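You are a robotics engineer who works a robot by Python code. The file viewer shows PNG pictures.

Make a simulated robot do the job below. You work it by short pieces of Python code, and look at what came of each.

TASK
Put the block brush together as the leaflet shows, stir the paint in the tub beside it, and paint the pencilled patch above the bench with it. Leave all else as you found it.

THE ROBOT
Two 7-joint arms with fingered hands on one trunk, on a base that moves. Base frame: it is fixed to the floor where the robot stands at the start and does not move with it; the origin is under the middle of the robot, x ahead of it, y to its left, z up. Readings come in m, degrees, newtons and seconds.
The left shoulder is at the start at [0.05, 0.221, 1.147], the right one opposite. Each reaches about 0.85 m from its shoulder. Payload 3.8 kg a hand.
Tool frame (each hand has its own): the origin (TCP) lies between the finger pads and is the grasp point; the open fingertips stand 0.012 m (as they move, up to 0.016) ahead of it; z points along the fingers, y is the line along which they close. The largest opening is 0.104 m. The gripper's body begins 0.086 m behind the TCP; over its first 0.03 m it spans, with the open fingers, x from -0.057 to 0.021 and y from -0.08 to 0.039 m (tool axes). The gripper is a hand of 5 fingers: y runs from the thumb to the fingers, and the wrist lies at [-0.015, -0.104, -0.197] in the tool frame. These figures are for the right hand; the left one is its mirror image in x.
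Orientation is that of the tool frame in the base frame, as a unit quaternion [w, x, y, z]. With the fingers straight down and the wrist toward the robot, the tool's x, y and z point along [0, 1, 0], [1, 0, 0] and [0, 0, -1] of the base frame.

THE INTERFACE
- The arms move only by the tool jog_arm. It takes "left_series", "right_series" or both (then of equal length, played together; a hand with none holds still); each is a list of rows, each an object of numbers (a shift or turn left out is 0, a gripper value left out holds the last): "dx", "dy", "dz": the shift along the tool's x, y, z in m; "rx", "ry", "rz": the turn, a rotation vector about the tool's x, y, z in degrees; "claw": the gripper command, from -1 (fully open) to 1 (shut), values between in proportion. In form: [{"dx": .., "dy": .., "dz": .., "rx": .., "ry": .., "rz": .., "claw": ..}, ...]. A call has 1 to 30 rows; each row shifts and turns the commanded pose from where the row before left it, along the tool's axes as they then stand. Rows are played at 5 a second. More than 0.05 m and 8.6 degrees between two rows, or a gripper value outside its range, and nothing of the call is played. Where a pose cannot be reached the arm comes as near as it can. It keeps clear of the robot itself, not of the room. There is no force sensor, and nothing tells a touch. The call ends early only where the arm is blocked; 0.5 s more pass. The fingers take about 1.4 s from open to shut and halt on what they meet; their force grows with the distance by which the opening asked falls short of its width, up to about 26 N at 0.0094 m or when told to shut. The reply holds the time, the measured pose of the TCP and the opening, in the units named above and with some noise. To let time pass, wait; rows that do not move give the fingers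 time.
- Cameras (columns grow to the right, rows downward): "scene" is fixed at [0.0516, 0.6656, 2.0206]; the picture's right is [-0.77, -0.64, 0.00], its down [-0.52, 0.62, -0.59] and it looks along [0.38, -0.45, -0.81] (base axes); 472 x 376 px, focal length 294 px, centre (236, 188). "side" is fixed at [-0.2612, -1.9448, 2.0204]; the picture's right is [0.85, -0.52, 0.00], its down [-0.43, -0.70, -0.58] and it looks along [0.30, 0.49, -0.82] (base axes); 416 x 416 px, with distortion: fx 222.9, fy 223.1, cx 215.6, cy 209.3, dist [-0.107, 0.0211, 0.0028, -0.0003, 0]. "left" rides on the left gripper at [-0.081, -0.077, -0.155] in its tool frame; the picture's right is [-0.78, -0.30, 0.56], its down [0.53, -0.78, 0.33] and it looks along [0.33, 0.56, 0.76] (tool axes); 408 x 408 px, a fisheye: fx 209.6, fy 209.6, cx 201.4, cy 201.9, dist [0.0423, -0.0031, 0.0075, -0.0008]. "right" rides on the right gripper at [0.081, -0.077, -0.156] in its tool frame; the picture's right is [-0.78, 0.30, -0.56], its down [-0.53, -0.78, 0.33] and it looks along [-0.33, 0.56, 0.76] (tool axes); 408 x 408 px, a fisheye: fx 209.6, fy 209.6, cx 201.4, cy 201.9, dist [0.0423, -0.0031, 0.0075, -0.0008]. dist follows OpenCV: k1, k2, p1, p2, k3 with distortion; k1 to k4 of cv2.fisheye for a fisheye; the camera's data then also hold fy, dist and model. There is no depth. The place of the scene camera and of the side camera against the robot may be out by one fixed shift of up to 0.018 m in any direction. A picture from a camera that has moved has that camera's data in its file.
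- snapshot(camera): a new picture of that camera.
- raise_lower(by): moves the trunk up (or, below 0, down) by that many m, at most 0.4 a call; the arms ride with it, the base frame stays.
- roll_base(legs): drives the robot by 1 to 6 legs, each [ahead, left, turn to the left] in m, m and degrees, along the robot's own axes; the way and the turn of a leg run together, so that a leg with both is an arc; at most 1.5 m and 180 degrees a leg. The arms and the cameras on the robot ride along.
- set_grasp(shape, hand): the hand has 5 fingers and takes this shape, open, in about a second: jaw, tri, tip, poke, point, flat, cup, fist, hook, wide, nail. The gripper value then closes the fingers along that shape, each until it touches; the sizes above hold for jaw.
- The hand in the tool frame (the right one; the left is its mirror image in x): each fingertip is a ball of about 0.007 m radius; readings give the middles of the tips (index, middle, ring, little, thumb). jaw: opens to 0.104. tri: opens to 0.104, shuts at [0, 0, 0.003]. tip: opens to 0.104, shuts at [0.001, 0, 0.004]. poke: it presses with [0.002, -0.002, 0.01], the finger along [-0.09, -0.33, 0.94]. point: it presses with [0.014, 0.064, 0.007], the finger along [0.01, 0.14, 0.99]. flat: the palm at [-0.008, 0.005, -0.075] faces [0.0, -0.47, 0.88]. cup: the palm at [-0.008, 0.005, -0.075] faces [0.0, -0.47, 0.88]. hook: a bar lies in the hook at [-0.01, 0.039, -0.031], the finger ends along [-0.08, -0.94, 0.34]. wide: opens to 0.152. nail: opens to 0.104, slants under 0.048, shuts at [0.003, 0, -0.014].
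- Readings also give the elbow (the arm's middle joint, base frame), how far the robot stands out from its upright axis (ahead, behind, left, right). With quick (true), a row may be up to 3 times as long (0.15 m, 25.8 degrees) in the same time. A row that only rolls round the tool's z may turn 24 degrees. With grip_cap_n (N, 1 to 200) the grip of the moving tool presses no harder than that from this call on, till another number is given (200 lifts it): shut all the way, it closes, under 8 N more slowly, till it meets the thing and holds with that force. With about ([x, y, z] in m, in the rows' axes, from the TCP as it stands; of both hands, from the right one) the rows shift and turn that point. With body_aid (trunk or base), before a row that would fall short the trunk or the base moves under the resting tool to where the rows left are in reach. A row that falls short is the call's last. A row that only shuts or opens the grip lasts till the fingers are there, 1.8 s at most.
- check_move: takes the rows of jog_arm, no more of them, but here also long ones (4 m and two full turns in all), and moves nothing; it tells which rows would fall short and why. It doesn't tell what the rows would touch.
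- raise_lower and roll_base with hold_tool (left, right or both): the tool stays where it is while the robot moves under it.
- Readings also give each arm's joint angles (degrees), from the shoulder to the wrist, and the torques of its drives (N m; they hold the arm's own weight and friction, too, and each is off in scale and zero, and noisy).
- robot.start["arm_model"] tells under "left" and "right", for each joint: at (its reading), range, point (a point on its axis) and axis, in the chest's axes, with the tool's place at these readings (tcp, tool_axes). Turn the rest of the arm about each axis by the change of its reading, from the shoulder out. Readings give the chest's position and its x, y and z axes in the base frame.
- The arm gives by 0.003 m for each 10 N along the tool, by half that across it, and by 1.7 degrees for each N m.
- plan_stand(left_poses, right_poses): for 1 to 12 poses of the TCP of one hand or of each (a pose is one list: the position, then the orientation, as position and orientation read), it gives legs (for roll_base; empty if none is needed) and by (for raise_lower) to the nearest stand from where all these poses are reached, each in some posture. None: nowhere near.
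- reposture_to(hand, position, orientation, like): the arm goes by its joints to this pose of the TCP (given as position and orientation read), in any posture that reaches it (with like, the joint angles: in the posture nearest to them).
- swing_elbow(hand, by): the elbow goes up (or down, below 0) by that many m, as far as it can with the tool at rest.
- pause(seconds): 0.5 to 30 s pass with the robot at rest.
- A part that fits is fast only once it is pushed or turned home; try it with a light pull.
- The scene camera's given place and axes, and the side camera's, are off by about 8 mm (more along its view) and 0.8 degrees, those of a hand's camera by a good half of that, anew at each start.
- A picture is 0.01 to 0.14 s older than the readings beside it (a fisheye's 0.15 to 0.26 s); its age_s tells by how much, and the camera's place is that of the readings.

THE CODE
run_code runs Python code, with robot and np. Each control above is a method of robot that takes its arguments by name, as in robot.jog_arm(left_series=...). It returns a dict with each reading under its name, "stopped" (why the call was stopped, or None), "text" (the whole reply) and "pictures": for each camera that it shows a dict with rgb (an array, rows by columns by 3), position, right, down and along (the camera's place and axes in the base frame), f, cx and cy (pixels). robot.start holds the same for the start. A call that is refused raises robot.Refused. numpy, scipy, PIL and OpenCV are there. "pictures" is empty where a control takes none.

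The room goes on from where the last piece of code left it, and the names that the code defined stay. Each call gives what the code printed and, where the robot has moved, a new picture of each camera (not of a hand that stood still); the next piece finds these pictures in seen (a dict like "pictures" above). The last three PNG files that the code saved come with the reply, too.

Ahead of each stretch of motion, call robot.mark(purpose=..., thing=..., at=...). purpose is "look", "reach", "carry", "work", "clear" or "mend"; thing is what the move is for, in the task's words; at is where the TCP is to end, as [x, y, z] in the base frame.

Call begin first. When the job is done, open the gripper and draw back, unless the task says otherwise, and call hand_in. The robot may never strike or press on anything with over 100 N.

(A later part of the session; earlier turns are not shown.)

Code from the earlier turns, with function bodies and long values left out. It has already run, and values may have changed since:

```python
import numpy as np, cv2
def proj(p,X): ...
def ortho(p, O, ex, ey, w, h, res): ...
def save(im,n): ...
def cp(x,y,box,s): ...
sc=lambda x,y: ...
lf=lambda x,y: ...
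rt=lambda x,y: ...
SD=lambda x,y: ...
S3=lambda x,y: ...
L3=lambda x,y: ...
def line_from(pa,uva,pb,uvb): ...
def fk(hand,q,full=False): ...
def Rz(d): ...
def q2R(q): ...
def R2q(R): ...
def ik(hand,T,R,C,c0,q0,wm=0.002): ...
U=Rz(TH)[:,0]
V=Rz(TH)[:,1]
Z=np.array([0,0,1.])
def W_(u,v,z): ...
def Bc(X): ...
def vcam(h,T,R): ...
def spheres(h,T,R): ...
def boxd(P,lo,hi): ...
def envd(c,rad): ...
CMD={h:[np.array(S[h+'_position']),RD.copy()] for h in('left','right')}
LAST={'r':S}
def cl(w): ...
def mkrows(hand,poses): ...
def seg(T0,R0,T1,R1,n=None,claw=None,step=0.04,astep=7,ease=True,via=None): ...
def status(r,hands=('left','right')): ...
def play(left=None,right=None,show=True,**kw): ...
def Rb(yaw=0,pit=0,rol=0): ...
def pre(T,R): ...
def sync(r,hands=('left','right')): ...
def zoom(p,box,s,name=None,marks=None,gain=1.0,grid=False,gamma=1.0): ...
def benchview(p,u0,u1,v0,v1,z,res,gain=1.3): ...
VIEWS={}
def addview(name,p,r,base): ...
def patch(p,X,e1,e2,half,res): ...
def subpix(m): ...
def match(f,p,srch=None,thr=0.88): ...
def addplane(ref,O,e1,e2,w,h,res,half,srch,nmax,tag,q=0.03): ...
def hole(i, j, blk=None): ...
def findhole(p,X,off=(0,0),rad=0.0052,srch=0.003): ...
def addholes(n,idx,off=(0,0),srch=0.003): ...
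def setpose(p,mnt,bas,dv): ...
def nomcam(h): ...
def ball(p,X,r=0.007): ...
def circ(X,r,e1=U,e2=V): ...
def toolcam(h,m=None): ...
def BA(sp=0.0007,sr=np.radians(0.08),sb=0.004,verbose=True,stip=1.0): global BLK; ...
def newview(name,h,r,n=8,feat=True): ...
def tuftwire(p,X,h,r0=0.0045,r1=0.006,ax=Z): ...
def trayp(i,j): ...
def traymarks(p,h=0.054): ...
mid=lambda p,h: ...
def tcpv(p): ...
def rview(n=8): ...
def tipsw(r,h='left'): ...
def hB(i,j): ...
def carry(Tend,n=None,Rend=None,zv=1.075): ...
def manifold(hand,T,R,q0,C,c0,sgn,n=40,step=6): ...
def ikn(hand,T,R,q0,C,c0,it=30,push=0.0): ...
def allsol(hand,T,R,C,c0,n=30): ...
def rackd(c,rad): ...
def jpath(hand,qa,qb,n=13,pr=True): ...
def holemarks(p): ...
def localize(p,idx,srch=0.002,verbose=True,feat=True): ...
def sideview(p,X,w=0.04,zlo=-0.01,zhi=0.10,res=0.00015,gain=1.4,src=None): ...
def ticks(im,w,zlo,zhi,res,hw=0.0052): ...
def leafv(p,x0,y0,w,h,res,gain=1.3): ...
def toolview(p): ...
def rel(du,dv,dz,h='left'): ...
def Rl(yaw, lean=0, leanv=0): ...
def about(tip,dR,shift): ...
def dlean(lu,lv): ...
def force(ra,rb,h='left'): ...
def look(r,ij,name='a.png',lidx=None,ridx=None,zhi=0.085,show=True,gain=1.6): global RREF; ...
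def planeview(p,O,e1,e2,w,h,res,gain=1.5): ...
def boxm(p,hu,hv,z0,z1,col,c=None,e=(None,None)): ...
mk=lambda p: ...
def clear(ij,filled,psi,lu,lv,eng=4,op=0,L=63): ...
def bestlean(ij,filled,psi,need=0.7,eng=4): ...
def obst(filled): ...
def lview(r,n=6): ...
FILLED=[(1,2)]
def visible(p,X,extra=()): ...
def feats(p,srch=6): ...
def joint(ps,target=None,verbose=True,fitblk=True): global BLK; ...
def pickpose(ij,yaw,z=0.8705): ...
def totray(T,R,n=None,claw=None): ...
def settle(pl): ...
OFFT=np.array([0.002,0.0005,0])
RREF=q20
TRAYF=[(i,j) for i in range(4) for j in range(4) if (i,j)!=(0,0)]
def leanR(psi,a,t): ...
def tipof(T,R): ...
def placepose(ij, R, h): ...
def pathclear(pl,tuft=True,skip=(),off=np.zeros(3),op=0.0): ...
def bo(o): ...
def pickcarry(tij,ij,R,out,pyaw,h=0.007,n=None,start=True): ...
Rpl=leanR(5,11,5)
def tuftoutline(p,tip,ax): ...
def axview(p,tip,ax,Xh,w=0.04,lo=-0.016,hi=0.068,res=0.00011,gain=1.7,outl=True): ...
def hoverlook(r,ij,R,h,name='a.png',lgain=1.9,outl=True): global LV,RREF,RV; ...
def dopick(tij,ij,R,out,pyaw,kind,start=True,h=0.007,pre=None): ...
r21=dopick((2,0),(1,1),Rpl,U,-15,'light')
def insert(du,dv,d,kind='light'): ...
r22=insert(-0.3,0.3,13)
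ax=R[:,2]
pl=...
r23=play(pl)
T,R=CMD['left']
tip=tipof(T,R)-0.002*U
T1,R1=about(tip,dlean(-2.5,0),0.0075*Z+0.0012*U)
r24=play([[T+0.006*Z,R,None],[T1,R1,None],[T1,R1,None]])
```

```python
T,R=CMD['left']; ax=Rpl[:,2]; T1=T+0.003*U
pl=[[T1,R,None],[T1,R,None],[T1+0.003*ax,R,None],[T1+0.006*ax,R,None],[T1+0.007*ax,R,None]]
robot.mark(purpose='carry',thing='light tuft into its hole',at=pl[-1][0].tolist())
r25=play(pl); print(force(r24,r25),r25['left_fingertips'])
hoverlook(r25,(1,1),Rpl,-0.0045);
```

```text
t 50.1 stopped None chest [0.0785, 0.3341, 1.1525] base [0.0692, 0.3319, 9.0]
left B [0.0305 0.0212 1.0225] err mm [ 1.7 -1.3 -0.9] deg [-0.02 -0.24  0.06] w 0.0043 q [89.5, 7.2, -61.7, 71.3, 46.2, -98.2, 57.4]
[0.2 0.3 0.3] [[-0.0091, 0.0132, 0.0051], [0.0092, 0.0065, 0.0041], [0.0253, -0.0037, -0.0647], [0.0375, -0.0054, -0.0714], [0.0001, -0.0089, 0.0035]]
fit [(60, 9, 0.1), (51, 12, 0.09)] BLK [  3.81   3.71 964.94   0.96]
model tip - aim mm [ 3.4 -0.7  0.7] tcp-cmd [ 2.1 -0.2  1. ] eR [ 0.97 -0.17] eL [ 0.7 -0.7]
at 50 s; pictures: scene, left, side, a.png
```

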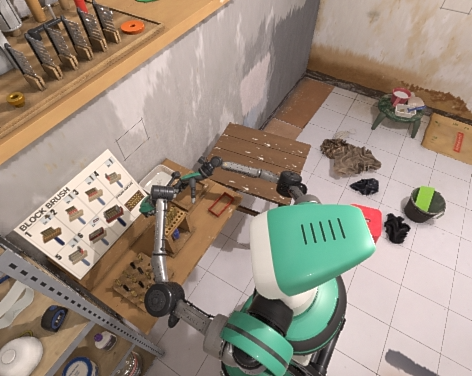

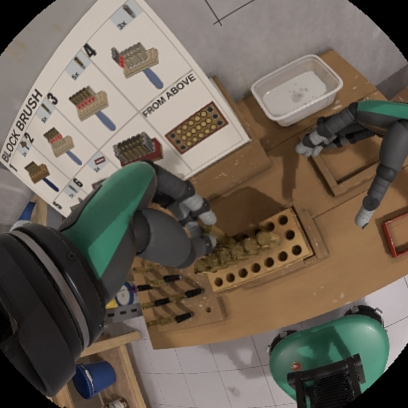

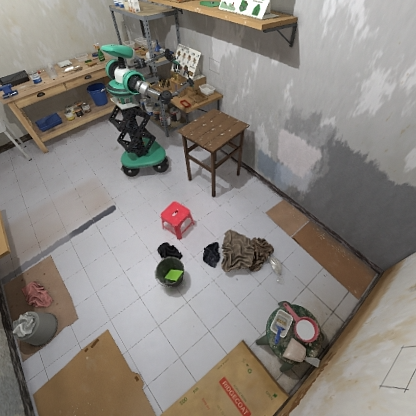

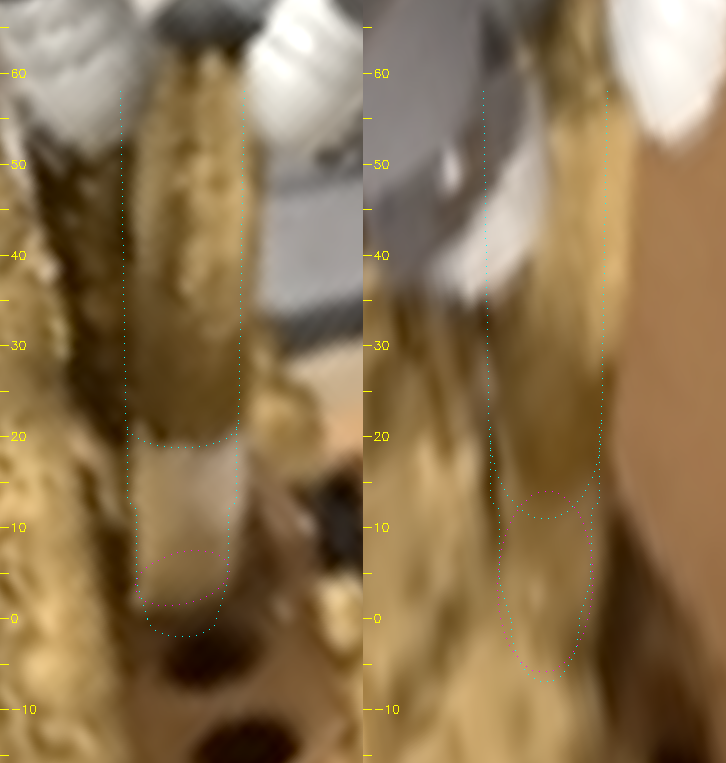

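```python
T,R=CMD['left']
robot.mark(purpose='clear',thing='light tuft standing in its hole',at=(T+0.012*Z).tolist())
r26=play([[T,R,cl(0.013)],[T+0.004*Z,R,None],[T+0.012*Z,R,None],[T+0.012*Z,R,None]]); print(force(r24,r26),r26['left_fingertips'])
hoverlook(r26,(1,1),Rb(),-0.0125);
```

```text
t 52.2 stopped None chest [0.0787, 0.3341, 1.1525] base [0.0692, 0.3319, 9.0]
left B [0.0307 0.0218 1.0353] err mm [ 1.8 -0.7 -0.1] deg [-0.02 -0.24  0.06] w 0.0129 q [90.7, 6.7, -61.0, 70.5, 46.6, -99.0, 56.8]
[ 1.  -1.2  0.5] [[-0.0075, 0.0138, 0.0041], [0.0098, 0.0142, 0.0045], [0.0252, -0.007, -0.0548], [0.0372, -0.0082, -0.062], [0.0001, -0.0135, 0.0031]]
fit [(59, 9, 0.12), (51, 12, 0.1)] BLK [  3.87   3.71 964.94   0.92]
model tip - aim mm [ 3.2 -0.1 20.2] tcp-cmd [2.8 0.5 0.4] eR [ 1.   -0.07] eL [ 0.89 -0.45]
at 52 s; pictures: scene, left, side, a.png
```

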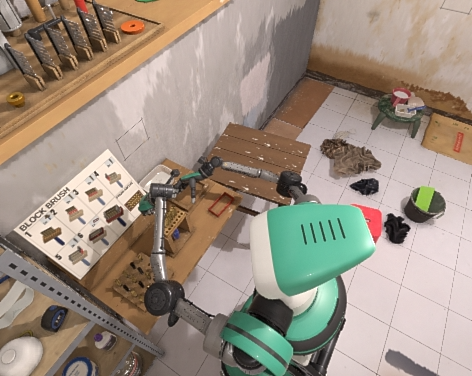

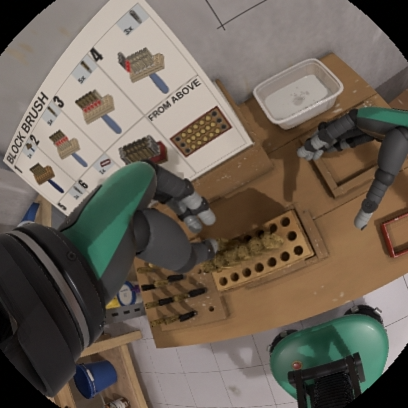

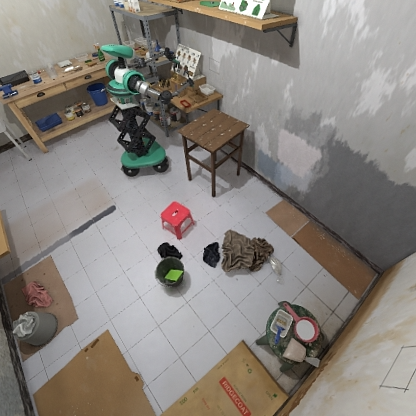

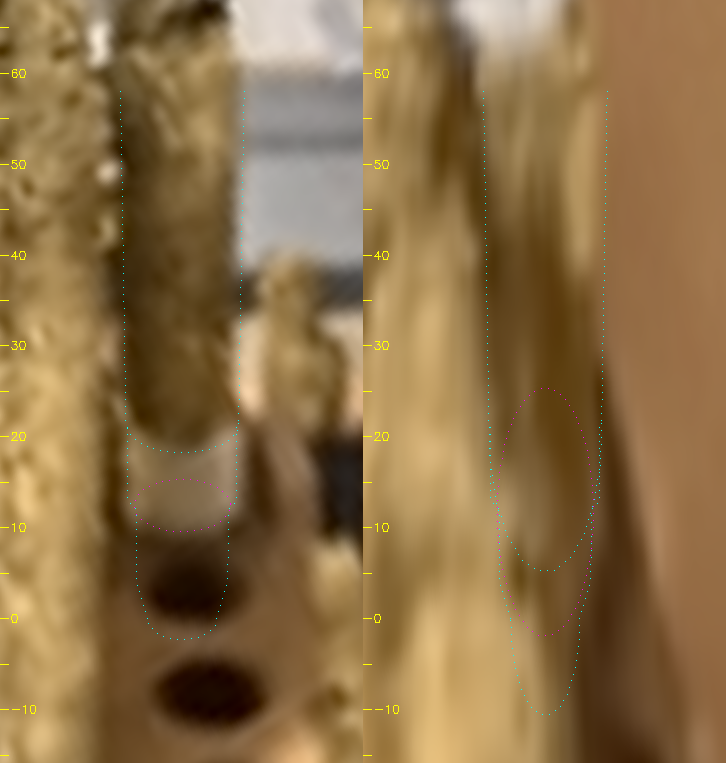

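```python
FILLED.append((1,1)); OFFB=np.array([0.0022,0.0005,0.0005])
def release(kind):
    T,R=CMD['left']
    robot.mark(purpose='clear',thing=kind+' tuft standing in its hole',at=(T+0.014*Z).tolist())
    return play([[T,R,cl(0.013)],[T+0.004*Z,R,None],[T+0.014*Z,R,None]],show=False)
def fetch(tij,ij,R,out,pyaw,kind,h=0.006,dry=False):
    Tp,Rp=pickpose(tij,pyaw); Tp=Tp-bo(OFFT); T0,R0=CMD['left']; b0=Bc(T0); be=Bc(Tp)
    z1=max(b0[2]+0.006,1.048); P1=[W_(b0[0],b0[1]+0.004,z1),R0,None]
    go=[P1]+seg(P1[0],R0,Tp+0.02*Z,Rp,claw=cl(0.026),step=0.042,astep=8,via=[W_(b0[0],max(b0[1]+0.08,0.15),z1+0.025),W_(be[0],be[1],1.02)])+[[Tp+0.005*Z,Rp,None],[Tp,Rp,None]]
    pl=pickcarry(tij,ij,R,out,pyaw,h=h,start=False)
    c1=pathclear(go,tuft=False,skip=[tij],off=bo(OFFT),op=0.009); keep=CMD['left']; CMD['left']=[Tp,Rp]
    c2=pathclear(pl,skip=[tij],off=bo(OFFB)); CMD['left']=keep
    allr=go+pl; txt=robot.check_move(left_series=mkrows('left',go[:-1:2]+[go[-1]]+pl[3::1]))['text'].split('\n')[0]
    print(len(go),len(pl),'clear',c1,c2,txt)
    if dry or c1[0]<0.001 or c2[0]<0.001 or 'every row' not in txt: return None
    robot.mark(purpose='reach',thing=kind+' tuft in the tray',at=Tp.tolist())
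    ra=play(go+pl[:1],grip_cap_n=8,show=False)
    print('grip',ra['left_gripper_width'],ra['left_fingertips'][4],np.round((Bc(np.array(ra['left_position']))-Bc(CMD['left'][0]))*1000,1))
    if ra['stopped'] or ra['left_gripper_width']<0.002 or ra['left_gripper_width']>0.011: print('CHECK GRIP'); return ra
    TRAYF.remove(tij)
    robot.mark(purpose='carry',thing=kind+' tuft to its hole in the block',at=pl[-1][0].tolist())
    r=play(pl[2:]); hoverlook(r,ij,R,h); return r
rh=fetch((3,0),(1,0),Rpl,U,-15,'light')
```

```text
11 16 clear (np.float64(0.0038), 0) (np.float64(0.0033), 15) every row is in reach
grip 0.0016 [0.0019, -0.0093, 0.0024] [-0.1  0.   0.5]
CHECK GRIP
at 56 s; pictures: scene, left, side
```

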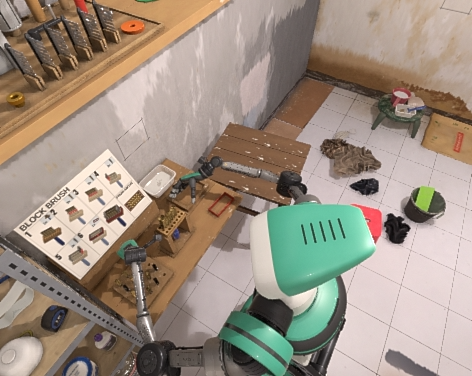

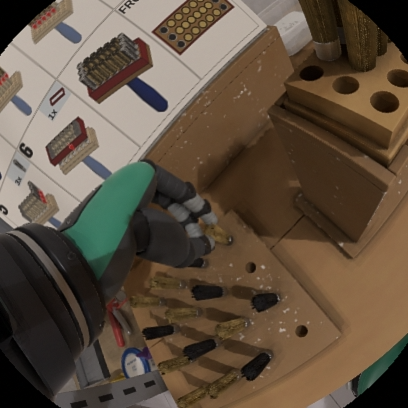

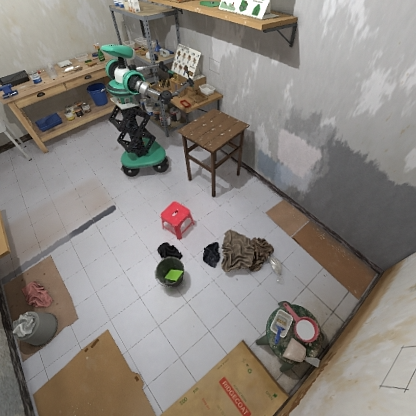

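```python
p=lview(rh); joint([p],fitblk=False); T,R=tcpv(p); print(rh['left_fingertips'],np.round((Bc(T)-Bc(CMD['left'][0]))*1000,1))
save(np.hstack([zoom(pp,(180,200,250,270),7,None,None,gain=2.0) for pp in(p,VIEWS['l5'])]),'a.png')
```

```text
fit [(23, 2, 0.56)] BLK [  3.87   3.71 964.94   0.92]
[[-0.0087, 0.0104, 0.0052], [0.0092, 0.0029, 0.0022], [0.0253, -0.0069, -0.06], [0.0364, -0.0082, -0.0655], [0.0019, -0.0093, 0.0024]] [ 1.5 -0.1  0.6]
at 56 s; pictures: a.png
```

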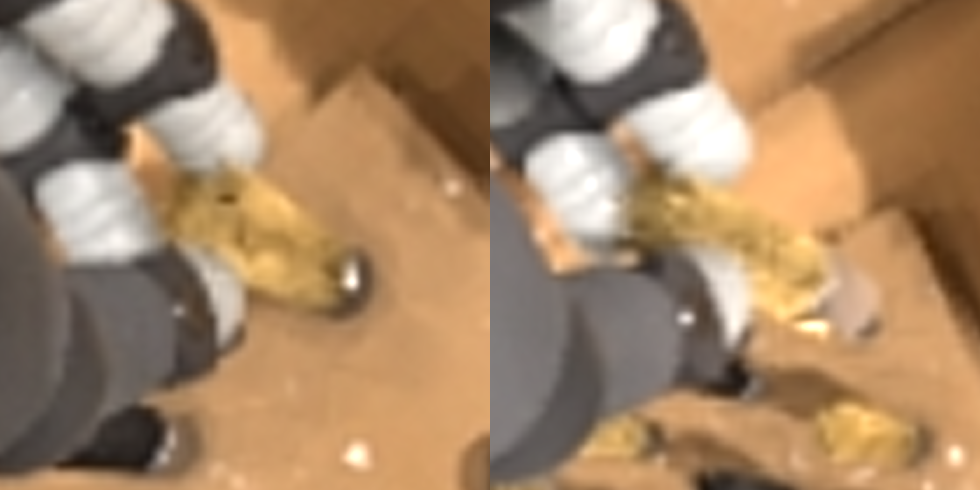

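```python
PX,PY,PZ=0.0008,0.0028,0.869
def pickpose(ij,yaw,z=None):
    R=Rb(yaw); X=trayp(*ij); T=X-PX*R[:,0]-PY*R[:,1]; T[2]=PZ; return T,R
GX,GY,LT=-0.0005,0.0023,0.0623
OFFT=np.array([0.0017,0.0001,0.0004])
Tp,Rp=pickpose((3,0),-15); Tp=Tp-bo(OFFT); T,R=CMD['left']; print(np.round((Bc(Tp)-Bc(T))*1000,1))
robot.mark(purpose='mend',thing='light tuft gripped off-centre',at=Tp.tolist())
ra=play([[T,R,cl(0.018)],[Tp,Rp,None],[Tp,Rp,1.0]],grip_cap_n=8); print(ra['left_fingertips'])
p=lview(ra); save(np.hstack([zoom(pp,(180,200,250,270),6,None,None,gain=2.0) for pp in(p,VIEWS['l4'])]),'a.png')
```

```text
[-0.9 -2.  -1.9]
t 58.7 stopped None chest [0.0786, 0.3341, 1.1528] base [0.0692, 0.3319, 9.0]
left B [0.0638 0.1702 0.8691] err mm [ 1.1 -0.4  0.5] deg [-0.08  0.09  0.04] w 0.0072 q [68.8, 35.2, -61.8, 85.1, 47.7, -64.8, 30.4]
[[-0.0084, 0.009, 0.0043], [0.009, 0.0097, 0.004], [0.0245, -0.0073, -0.0568], [0.0363, -0.0071, -0.0625], [-0.0003, -0.0117, 0.0025]]
at 59 s; pictures: scene, left, side, a.png
```

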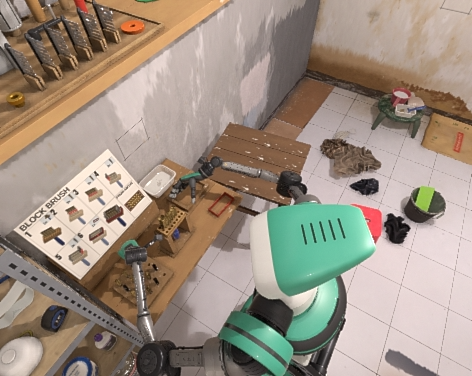

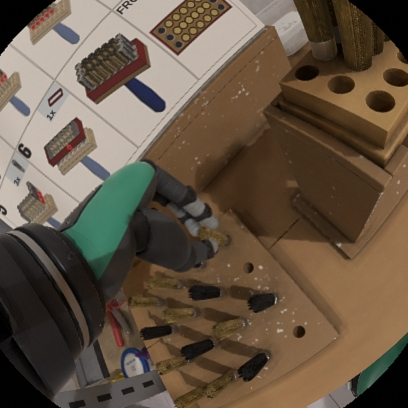

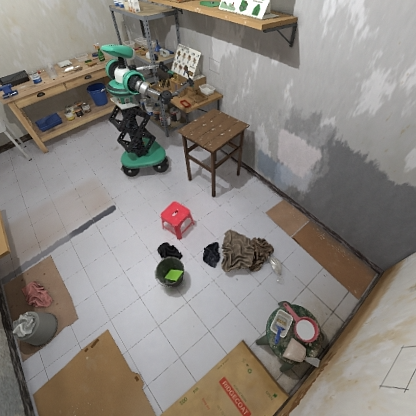

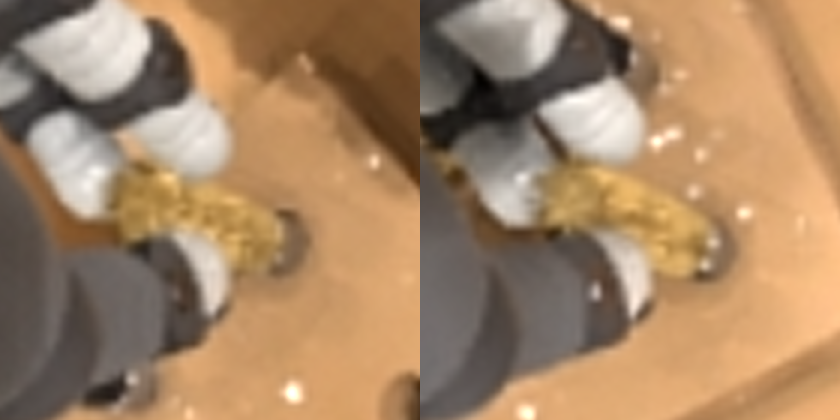

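```python
def carryto(tij,ij,R,out,pyaw,kind,h=0.006):
    pl=pickcarry(tij,ij,R,out,pyaw,h=h,start=False); TRAYF.remove(tij)
    robot.mark(purpose='carry',thing=kind+' tuft to its hole in the block',at=pl[-1][0].tolist())
    r=play(pl[1:]); print(r['left_fingertips']); hoverlook(r,ij,R,h); return r
rh=carryto((3,0),(1,0),Rpl,U,-15,'light')
```

```text
t 62.0 stopped None chest [0.0786, 0.3339, 1.1527] base [0.0692, 0.3319, 9.0]
left B [0.0299 0.0041 1.0314] err mm [-0.5 -0.8 -0.5] deg [ 0.3  -0.18  0.19] w 0.0062 q [92.6, 3.0, -62.8, 64.6, 48.9, -98.5, 56.7]
[[-0.0084, 0.009, 0.0043], [0.009, 0.0097, 0.004], [0.0245, -0.0055, -0.0653], [0.0367, -0.0068, -0.0698], [0.0, -0.0121, 0.0034]]
fit [(53, 10, 0.09), (48, 11, 0.11)] BLK [  3.81   3.83 964.94   0.97]
model tip - aim mm [-0.3  0.2 -0.1] tcp-cmd [1.6 0.6 0.5] eR [ 0.97 -0.18] eL [ 0.74 -0.66]
at 62 s; pictures: scene, left, side, a.png
```

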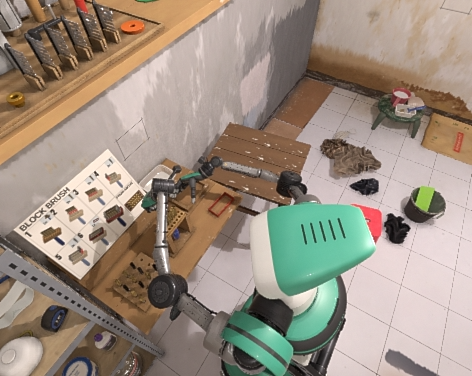

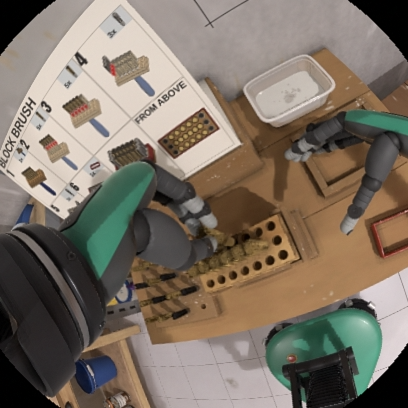

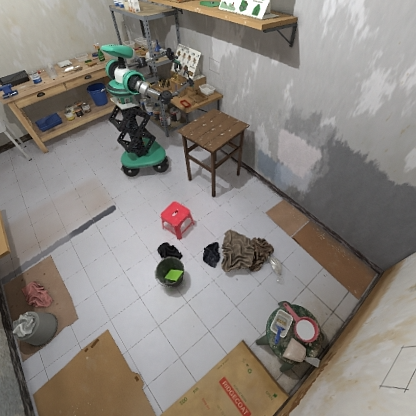

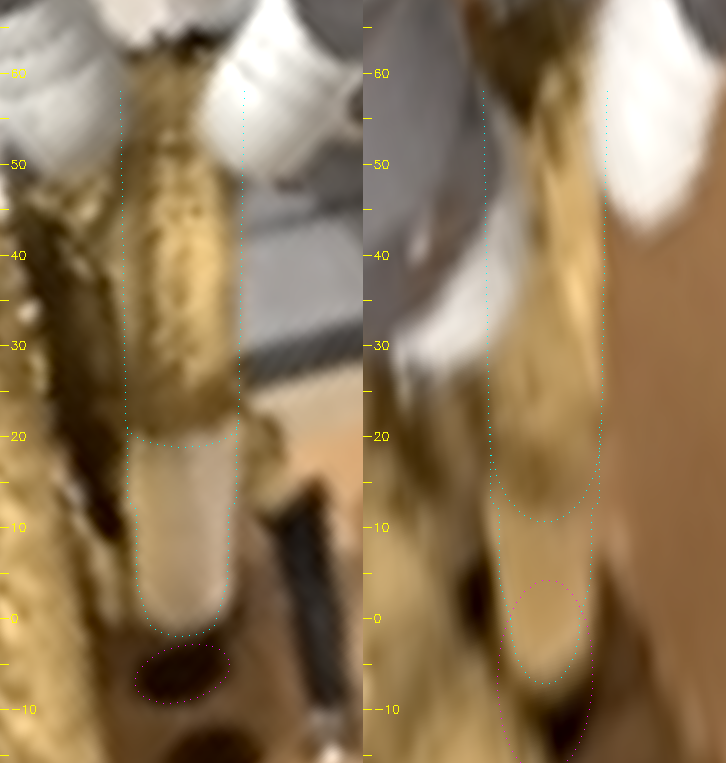

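```python
def ins(du,dv,d,ij,R,kind='light'):
    T,Rc=CMD['left']; ax=R[:,2]; T1=T+(du*U+dv*V)/1000; d/=1000
    pl=[[T1+ax*0.002,Rc,None],[T1+ax*(d-0.005),Rc,None],[T1+ax*(d-0.001),Rc,None],[T1+ax*d,Rc,None]]
    robot.mark(purpose='carry',thing=kind+' tuft into its hole',at=pl[-1][0].tolist())
    r0=LAST['r']; r=play(pl); print('force',force(r0,r)); hoverlook(r,ij,R,-0.0045); return r
ri=ins(0.6,0,11,(1,0),Rpl)
```

```text
t 63.0 stopped None chest [0.0786, 0.3341, 1.1527] base [0.0692, 0.3319, 9.0]
left B [0.0301 0.0053 1.0207] err mm [ 1.1  0.5 -0.4] deg [ 0.21 -0.11  0.2 ] w 0.0062 q [91.4, 3.5, -63.2, 65.4, 48.5, -97.9, 57.2]
force [0.4 0.7 0.4]
fit [(53, 10, 0.07), (49, 11, 0.07)] BLK [  3.83   3.75 964.94   0.99]
model tip - aim mm [0.3 1.3 0.4] tcp-cmd [1.9 1.6 1.4] eR [ 0.97 -0.18] eL [ 0.74 -0.66]
at 63 s; pictures: scene, left, side, a.png
```

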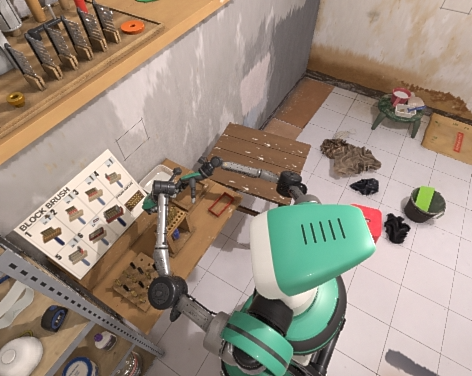

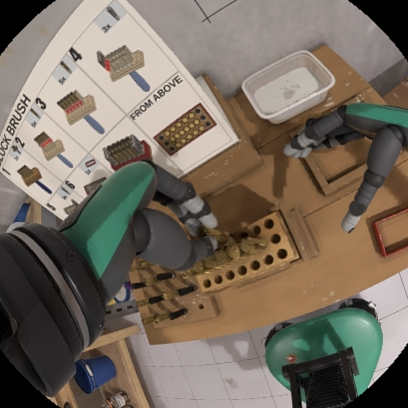

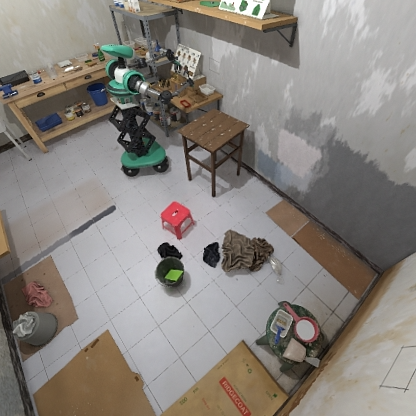

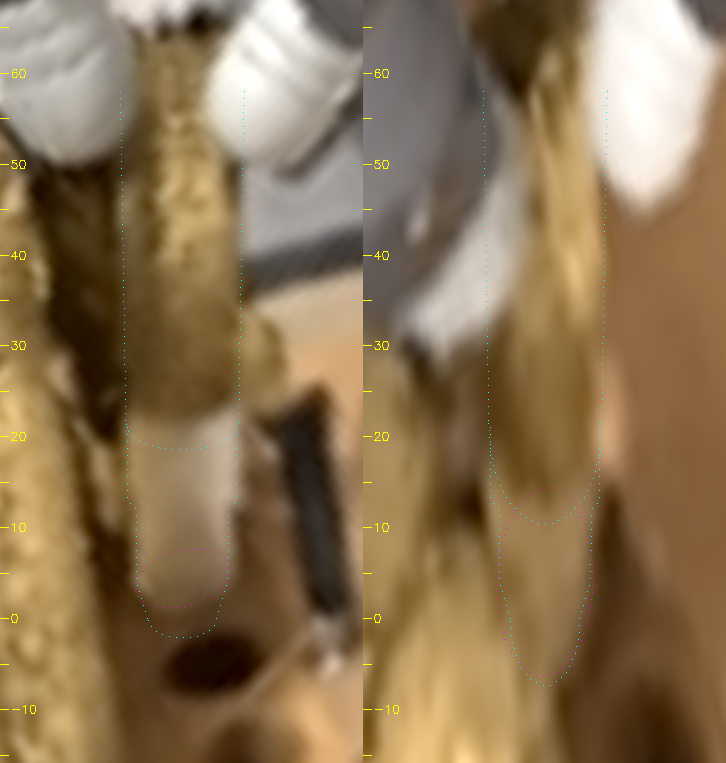

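```python
def release(kind,out,pre=0.0,ax=None):
    T,R=CMD['left']; pl=[]
    if pre: T=T+ax*pre+out*0.0004; pl=[[T,R,None]]
    pl+=[[T,R,cl(0.013)],[T+0.004*Z+0.001*out,R,None],[T+0.014*Z+0.001*out,R,None]]
    robot.mark(purpose='clear',thing=kind+' tuft standing in its hole',at=pl[-1][0].tolist())
    return play(pl,show=False)
def seatlook(r,ij,name='a.png'):
    global RREF,LV,RV
    p=lview(r); q=rview(); joint([p,q],target=ij); RREF=q; LV,RV=p,q
    a,_,_=axview(q,hole(*ij)-0.0115*Z,Z,hole(*ij),w=0.05,lo=0.0,hi=0.08,res=0.00016)
    uv=proj(p,hole(*ij)+0.03*Z); b=zoom(p,(int(uv[0])-35,int(uv[1])-36,int(uv[0])+35,int(uv[1])+36),7,gain=1.8)
    h=min(a.shape[0],b.shape[0]); save(np.hstack([a[:h],b[:h]]),name)
rr=release('light',U,0.002,Rpl[:,2]); seatlook(rr,(1,0))
```

```text
fit [(53, 10, 0.11), (50, 11, 0.13)] BLK [  3.08   3.5  964.94   0.24]
at 65 s; pictures: scene, left, side, a.png
```

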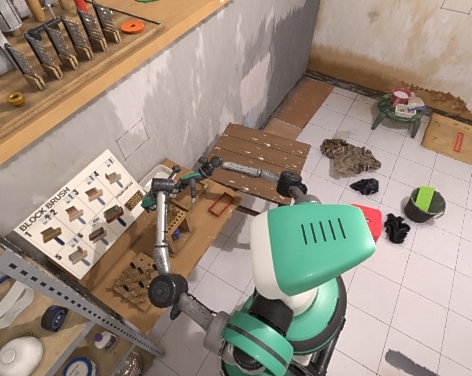

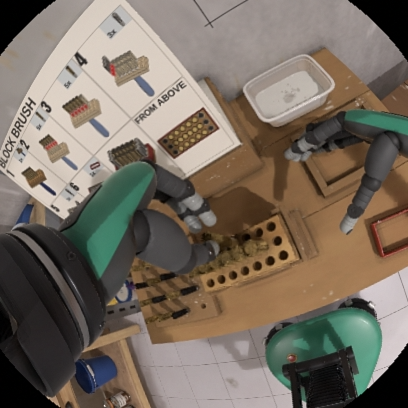

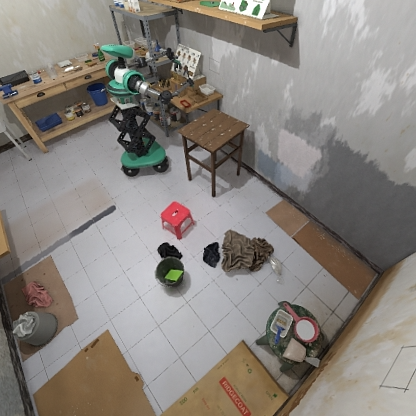

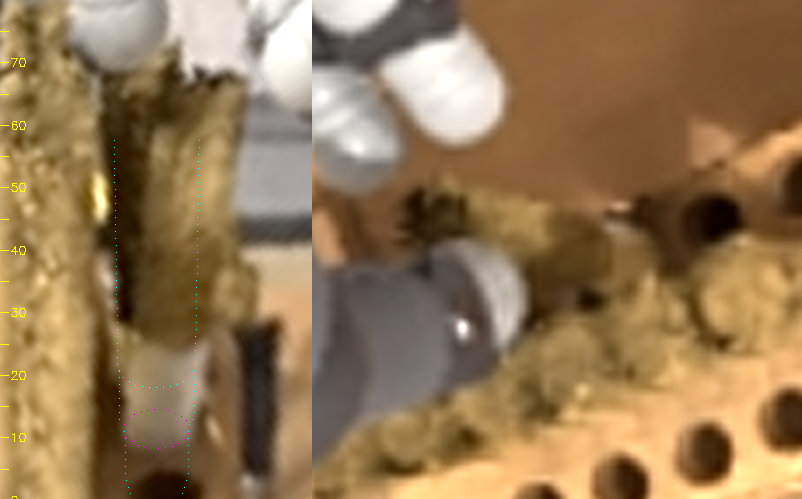

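```python
NAIL=np.array([-0.0005,-0.005,0.0133])
def nailpose(ij,R,o,z,N=None): return hole(*ij)+o+z*Z-R@(NAIL if N is None else N)-bo(OFFB)
def presspath(ij,R,out,lean=0.007,N=None,depth=0.011):
    T,R0=CMD['left']; P=lambda o,z:nailpose(ij,R,out*o,z,N)
    up=np.r_[T[:2],P(lean,0.0655)[2]]
    pl=[[up,R0,None],[P(lean,0.0655),R,1.0],[P(lean,0.064),R,None]]
    if lean: pl+=[[P(lean*0.85,0.058),R,None],[P(lean*0.4,0.0545),R,None]]
    pl+=[[P(0.0005,0.052),R,None],[P(0.0005,0.053-depth),R,None],[P(0.0005,0.053-depth),R,None]]
    return pl
pl=presspath((1,0),Rpl,U); print(np.round([(Bc(p[0])-hB(1,0))*1000 for p in pl],1))
robot.mark(purpose='work',thing='press the light tuft home',at=pl[-1][0].tolist())
rp=play(pl); print(force(rr,rp),rp['left_fingertips']); seatlook(rp,(1,0))
T,R=tcpv(LV); print('nail',np.round((Bc(T+R@NAIL)-hB(1,0))*1000,1))
```

```text
[[ 8.8  1.1 77.1]
 [12.2  0.7 77.1]
 [12.2  0.7 75.6]
 [11.1  0.7 69.6]
 [ 8.   0.7 66.1]
 [ 5.7  0.7 63.6]
 [ 5.7  0.7 53.6]
 [ 5.7  0.7 53.6]]
t 67.0 stopped None chest [0.0765, 0.3326, 1.153] base [0.0692, 0.3318, 9.0]
left B [0.025  0.0015 1.028 ] err mm [-1.8 -2.8  9.5] deg [-0.11 -0.32 -0.02] w 0.0 q [91.5, 2.9, -62.3, 65.4, 48.1, -98.4, 57.1]
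[-0.3 -4.7 16. ] [[-0.0084, 0.0024, 0.0026], [0.0091, 0.0023, 0.0026], [0.0245, -0.0071, -0.0625], [0.036, -0.0075, -0.0689], [-0.0004, -0.0045, 0.0035]]
fit [(56, 10, 0.05), (44, 11, 0.14)] BLK [  3.14   3.62 964.94   0.28]
nail [-2.1 -3.3 51.1]
at 67 s; pictures: scene, left, side, a.png
```

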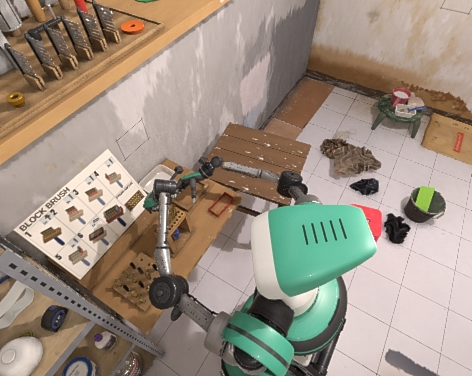

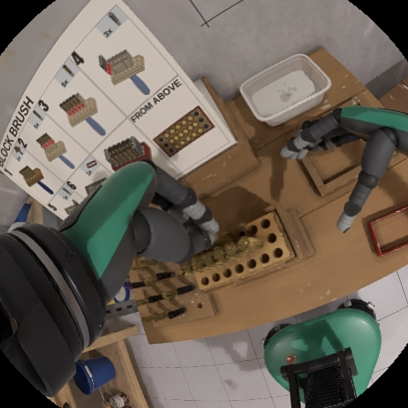

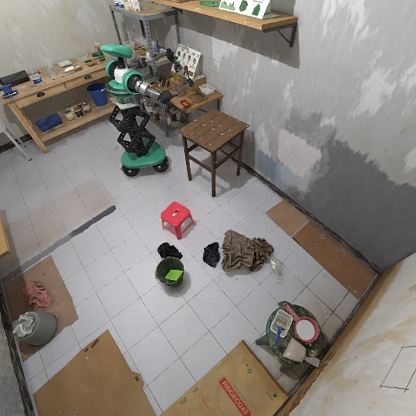

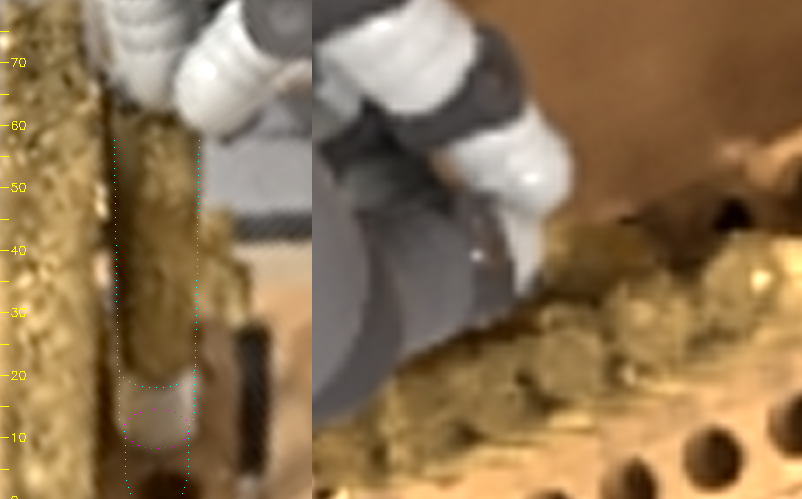

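```python
FILLED.append((1,0))
def nailpose(ij,R,o,z,N=None): return hole(*ij)+o+z*Z-R@(NAIL if N is None else N)-bo(OFFB)+bo(PB)
PB=np.array([0.0012,0.002,0])
T,R=CMD['left']; P=lambda z:nailpose((1,1),Rpl,0.0005*U,z)
pl=[[T+0.015*Z,R,None],[P(0.058),R,None],[P(0.052),R,None],[P(0.042),R,None],[P(0.042),R,None]]
robot.mark(purpose='work',thing='press the light tuft home',at=pl[-1][0].tolist())
rp=play(pl); print(force(rr,rp)); p=lview(rp); joint([p],fitblk=False); T,R=tcpv(p); print('nail',np.round((Bc(T+R@NAIL)-hB(1,1))*1000,1))
def fetch(tij,ij,R,out,pyaw,kind,h=0.005,dry=False):
    Tp,Rp=pickpose(tij,pyaw); Tp=Tp-bo(OFFT); T0,R0=CMD['left']; b0=Bc(T0); be=Bc(Tp)
    z1=max(b0[2]+0.006,1.046); P1=[W_(b0[0],b0[1],z1),R0,None]
    go=[P1]+seg(P1[0],R0,Tp+0.02*Z,Rp,claw=cl(0.026),step=0.042,astep=8,via=[W_(b0[0],max(b0[1]+0.08,0.15),z1+0.03),W_(be[0],be[1],1.02)])+[[Tp+0.005*Z,Rp,None],[Tp,Rp,None]]
    pl=pickcarry(tij,ij,R,out,pyaw,h=h,start=False); keep=CMD['left']; CMD['left']=P1[:2]
    c1=pathclear(go[1:],tuft=False,skip=[tij],off=bo(OFFT),op=0.009); CMD['left']=[Tp,Rp]
    c2=pathclear(pl,skip=[tij],off=bo(OFFB)); CMD['left']=keep
    txt=robot.check_move(left_series=mkrows('left',(go[:-1:2]+[go[-1]]+pl[3:-2])[:30]))['text'].split('\n')[0]
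    print(len(go),len(pl),'clear',c1,c2,txt)
    if dry or c1[0]<0.0005 or c2[0]<0.0005 or 'every row' not in txt: return None
    robot.mark(purpose='reach',thing=kind+' tuft in the tray',at=Tp.tolist())
    ra=play(go+pl[:1],grip_cap_n=8,show=False); ft=np.array(ra['left_fingertips'])
    print('grip',ra['left_gripper_width'],ft[[0,1,4],1],np.round((Bc(np.array(ra['left_position']))-Bc(CMD['left'][0]))*1000,1))
    if ra['stopped'] or ra['left_gripper_width']<0.003 or ra['left_gripper_width']>0.011 or abs(ft[0,1]-ft[1,1])>0.006:
        print('CHECK GRIP'); p=lview(ra); zoom(p,(180,200,250,270),6,'a.png',gain=2.0); return ra
    TRAYF.remove(tij)
    robot.mark(purpose='carry',thing=kind+' tuft to its hole in the block',at=pl[-1][0].tolist())
    r=play(pl[1:]); hoverlook(r,ij,R,h); return r
Rpl=leanR(5,11.5,5); LT=0.0618
rh=fetch((1,1),(1,-1),Rpl,U,0,'light')
```

```text
t 68.4 stopped None chest [0.0765, 0.3334, 1.1528] base [0.0692, 0.3319, 9.0]
left B [0.0289 0.0219 1.0281] err mm [ 0.9 -1.   9.6] deg [ 0.09 -0.45  0.22] w 0.0 q [91.3, 6.6, -62.7, 68.4, 49.3, -98.3, 56.8]
[ 2.2  0.9 16.5]
fit [(56, 10, 0.06)] BLK [  3.14   3.62 964.94   0.28]
nail [ 1.2  2.  50.9]
12 17 clear (np.float64(0.0028), 10) (np.float64(0.0044), 15) every row is in reach
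grip 0.0056 [ 0.0078  0.0111 -0.0118] [-1.1  0.3  0.3]
t 75.7 stopped None chest [0.0775, 0.3332, 1.1542] base [0.0692, 0.3319, 9.0]
left B [ 0.0328 -0.0121  1.0305] err mm [ 2.8 -0.3  0.1] deg [ 0.11 -0.37  0.04] w 0.0052 q [95.6, 1.2, -67.3, 60.7, 53.6, -95.1, 57.4]
fit [(51, 10, 0.07), (44, 10, 0.08)] BLK [  3.05   3.64 964.94   0.31]
model tip - aim mm [2.6 0.6 1. ] tcp-cmd [4.3 1.2 1.5] eR [ 0.96 -0.2 ] eL [ 0.73 -0.67]
at 76 s; pictures: scene, left, side, a.png
```

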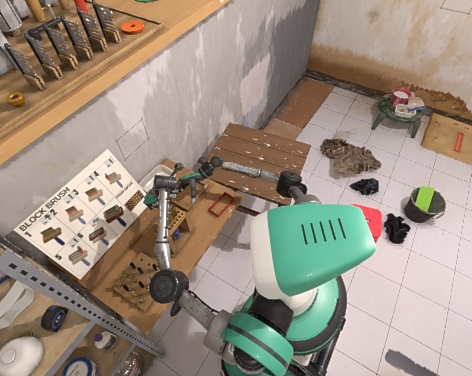

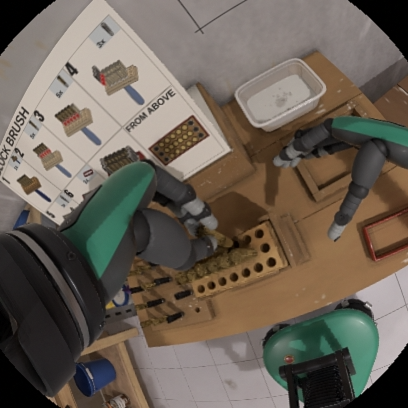

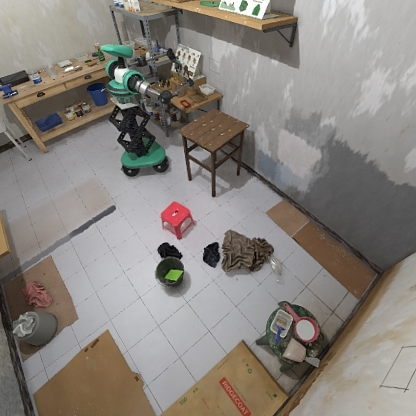

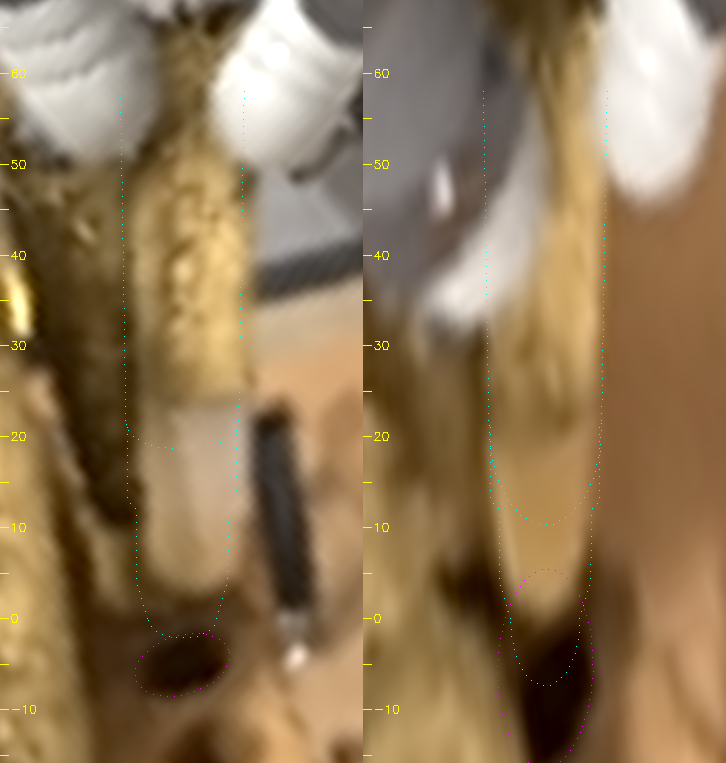

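```python
def solve4(ij,R,h,lr,vr,ll,vl):
    ax=-R[:,2]; tip=hole(*ij)+h*ax; A=[];b=[]
    for p,(la,ve),w in((RV,(lr,vr),(1,0.8)),(LV,(ll,vl),(1,0.3))):
        d=tip+0.015*ax-p['position']; e=np.cross(d,ax); e/=np.linalg.norm(e); n=np.cross(e,ax); D=tip-p['position']
        M=np.eye(3)-np.outer(D,n)/(D@n)
        if la is not None: A.append(w[0]*e@M); b.append(w[0]*la)
        if ve is not None: A.append(w[1]*ax@M); b.append(w[1]*ve)
    A=np.array(A);b=np.array(b); x=np.linalg.lstsq(A,b,rcond=None)[0]; da=x@ax; lat=x-da*ax
    print('lateral',np.round([lat@U,lat@V],2),'along',round(da,2),'res',np.round(A@x-b,2)); return lat/1000,da/1000
def place(ij,R,out,h,meas,kind,eng=0.005,bias=0.0006,press=True,Rp=None,N=None,lean=0.007,dl=None):
    lat,da=solve4(ij,R,h,*meas); T,Rc=CMD['left']; ax=R[:,2]
    if dl is not None: T,Rc=about(tipof(T,Rc)+0*ax,dlean(*dl),np.zeros(3))
    T1=T-lat+bias*out; d=h+da+eng; z0=(Bc(tcpv(LV)[0])-Bc(CMD['left'][0]))[2]
    pl=[[T1+ax*0.001,Rc,None],[T1+ax*(d-eng-0.001),Rc,None],[T1+ax*(d-0.002),Rc,None],[T1+ax*d,Rc,None]]
    robot.mark(purpose='carry',thing=kind+' tuft into its hole',at=pl[-1][0].tolist())
    r0=LAST['r']; r=play(pl,show=False); F=force(r0,r); hoverlook(r,ij,R,-eng,name='b.png'); z1=(Bc(tcpv(LV)[0])-Bc(CMD['left'][0]))[2]
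    print('force',F,'short mm',round((z1-z0)*1000,1))
    if F[2]>2.8 or z1-z0>0.0022 or not press: print('NOT RELEASED'); return r
    return finish(ij,R,out,kind,Rp,N,lean)
def finish(ij,R,out,kind,Rp=None,N=None,lean=0.007):
    T,Rc=CMD['left']; r0=LAST['r']
    pl=[[T,Rc,cl(0.012)],[T+0.005*Z+0.001*out,Rc,None],[T+0.016*Z+0.001*out,Rc,None]]
    robot.mark(purpose='clear',thing=kind+' tuft standing in its hole',at=pl[-1][0].tolist()); r1=play(pl,show=False)
    seatlook(r1,ij,'a.png'); return r1
def press(ij,R,out,kind,lean,N=None,name='c.png'):
    r0=LAST['r']; pl=presspath(ij,R,out,lean=lean,N=N)
    robot.mark(purpose='work',thing='press the '+kind+' tuft home',at=pl[-1][0].tolist())
    r=play(pl,show=False); seatlook(r,ij,name); T,Rr=tcpv(LV); nl=(Bc(T+Rr@(NAIL if N is None else N))-hB(*ij))*1000; F=force(r0,r)
    print('press force',F,'nail',np.round(nl,1)); 
    if ij not in FILLED: FILLED.append(ij)
    return 11<F[2]<25 and 48.5<nl[2]<53.2 and np.hypot(*nl[:2])<5
rr=place((1,-1),Rpl,U,0.005,(1.0,4.3,-0.6,8),'light')
```

```text
lateral [1.44 2.48] along 2.78 res [-0.04 -0.02  0.03  0.04]
fit [(50, 10, 0.06), (51, 10, 0.08)] BLK [  3.09   3.51 964.94   0.25]
model tip - aim mm [-0.2 -1.6 -2.6] tcp-cmd [3.  1.3 0.4] eR [ 0.96 -0.2 ] eL [ 0.73 -0.67]
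force [1.1 2.1 0. ] short mm -1.1
fit [(52, 10, 0.1), (49, 10, 0.1)] BLK [  3.17   3.56 964.94   0.26]
at 79 s; pictures: scene, left, side, b.png, a.png
```

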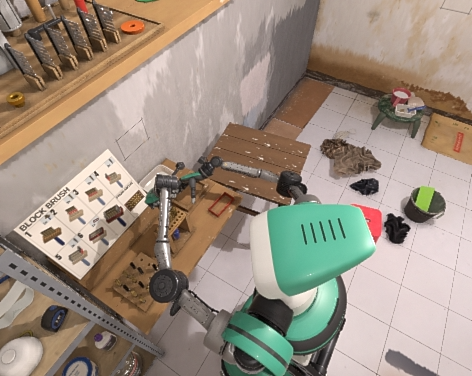

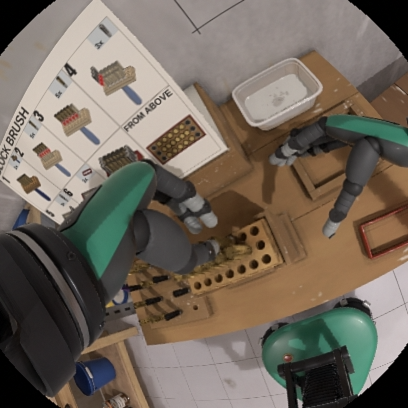

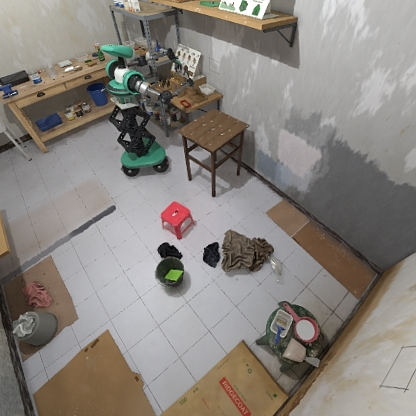

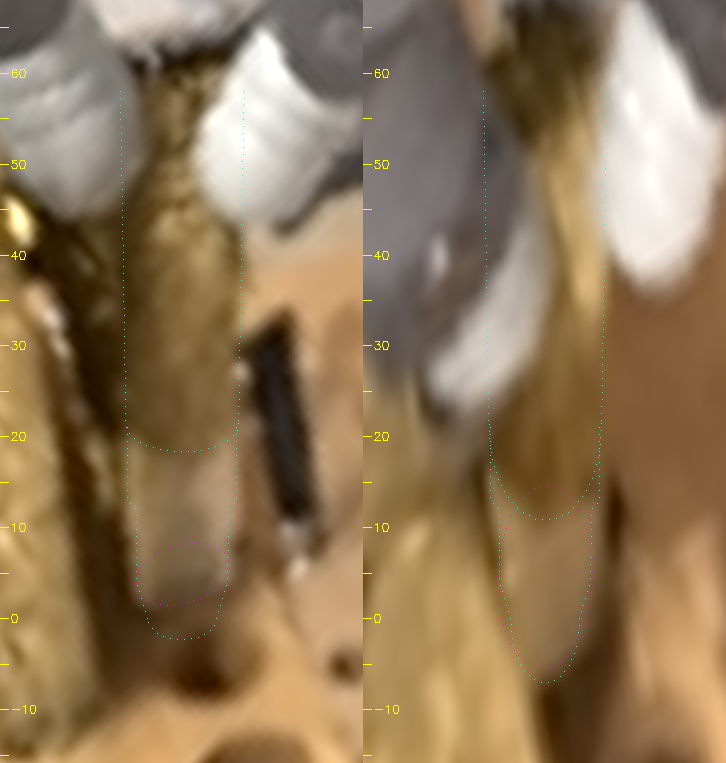

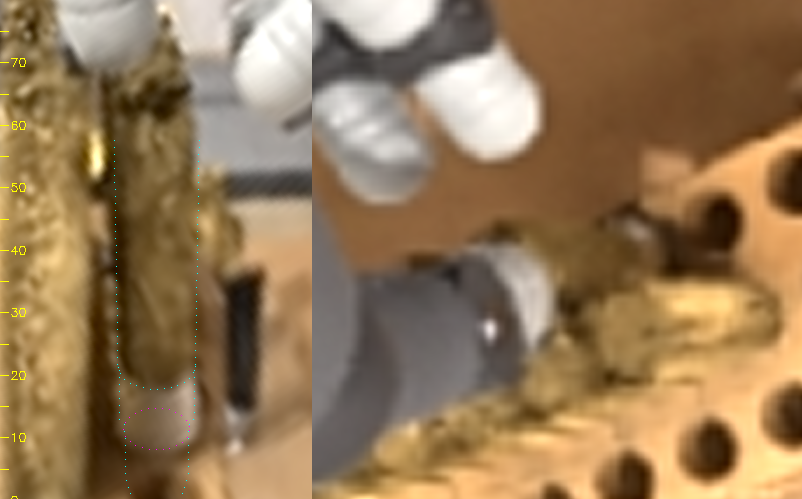

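```python
FILLED.append((1,-1))
rh=fetch((0,2),(1,-2),Rpl,U,0,'light')
```

```text
14 19 clear (np.float64(0.0036), 12) (np.float64(0.0044), 17) every row is in reach
grip 0.0065 [ 0.0087  0.0074 -0.0116] [-0.1 -0.3 -0.3]
t 87.3 stopped None chest [0.0789, 0.3331, 1.1539] base [0.0692, 0.3319, 9.0]
left B [ 0.0305 -0.0293  1.0301] err mm [ 0.3 -1.  -0.3] deg [ 0.04  0.11 -0.03] w 0.0065 q [102.8, -0.3, -78.9, 56.8, 65.5, -89.6, 60.4]
fit [(46, 9, 0.08), (49, 9, 0.05)] BLK [  3.13   3.56 964.94   0.17]
model tip - aim mm [-0.6  0.2 -0.1] tcp-cmd [1.5 0.6 0.4] eR [ 0.96 -0.21] eL [ 0.72 -0.68]
at 87 s; pictures: scene, left, side, a.png
```

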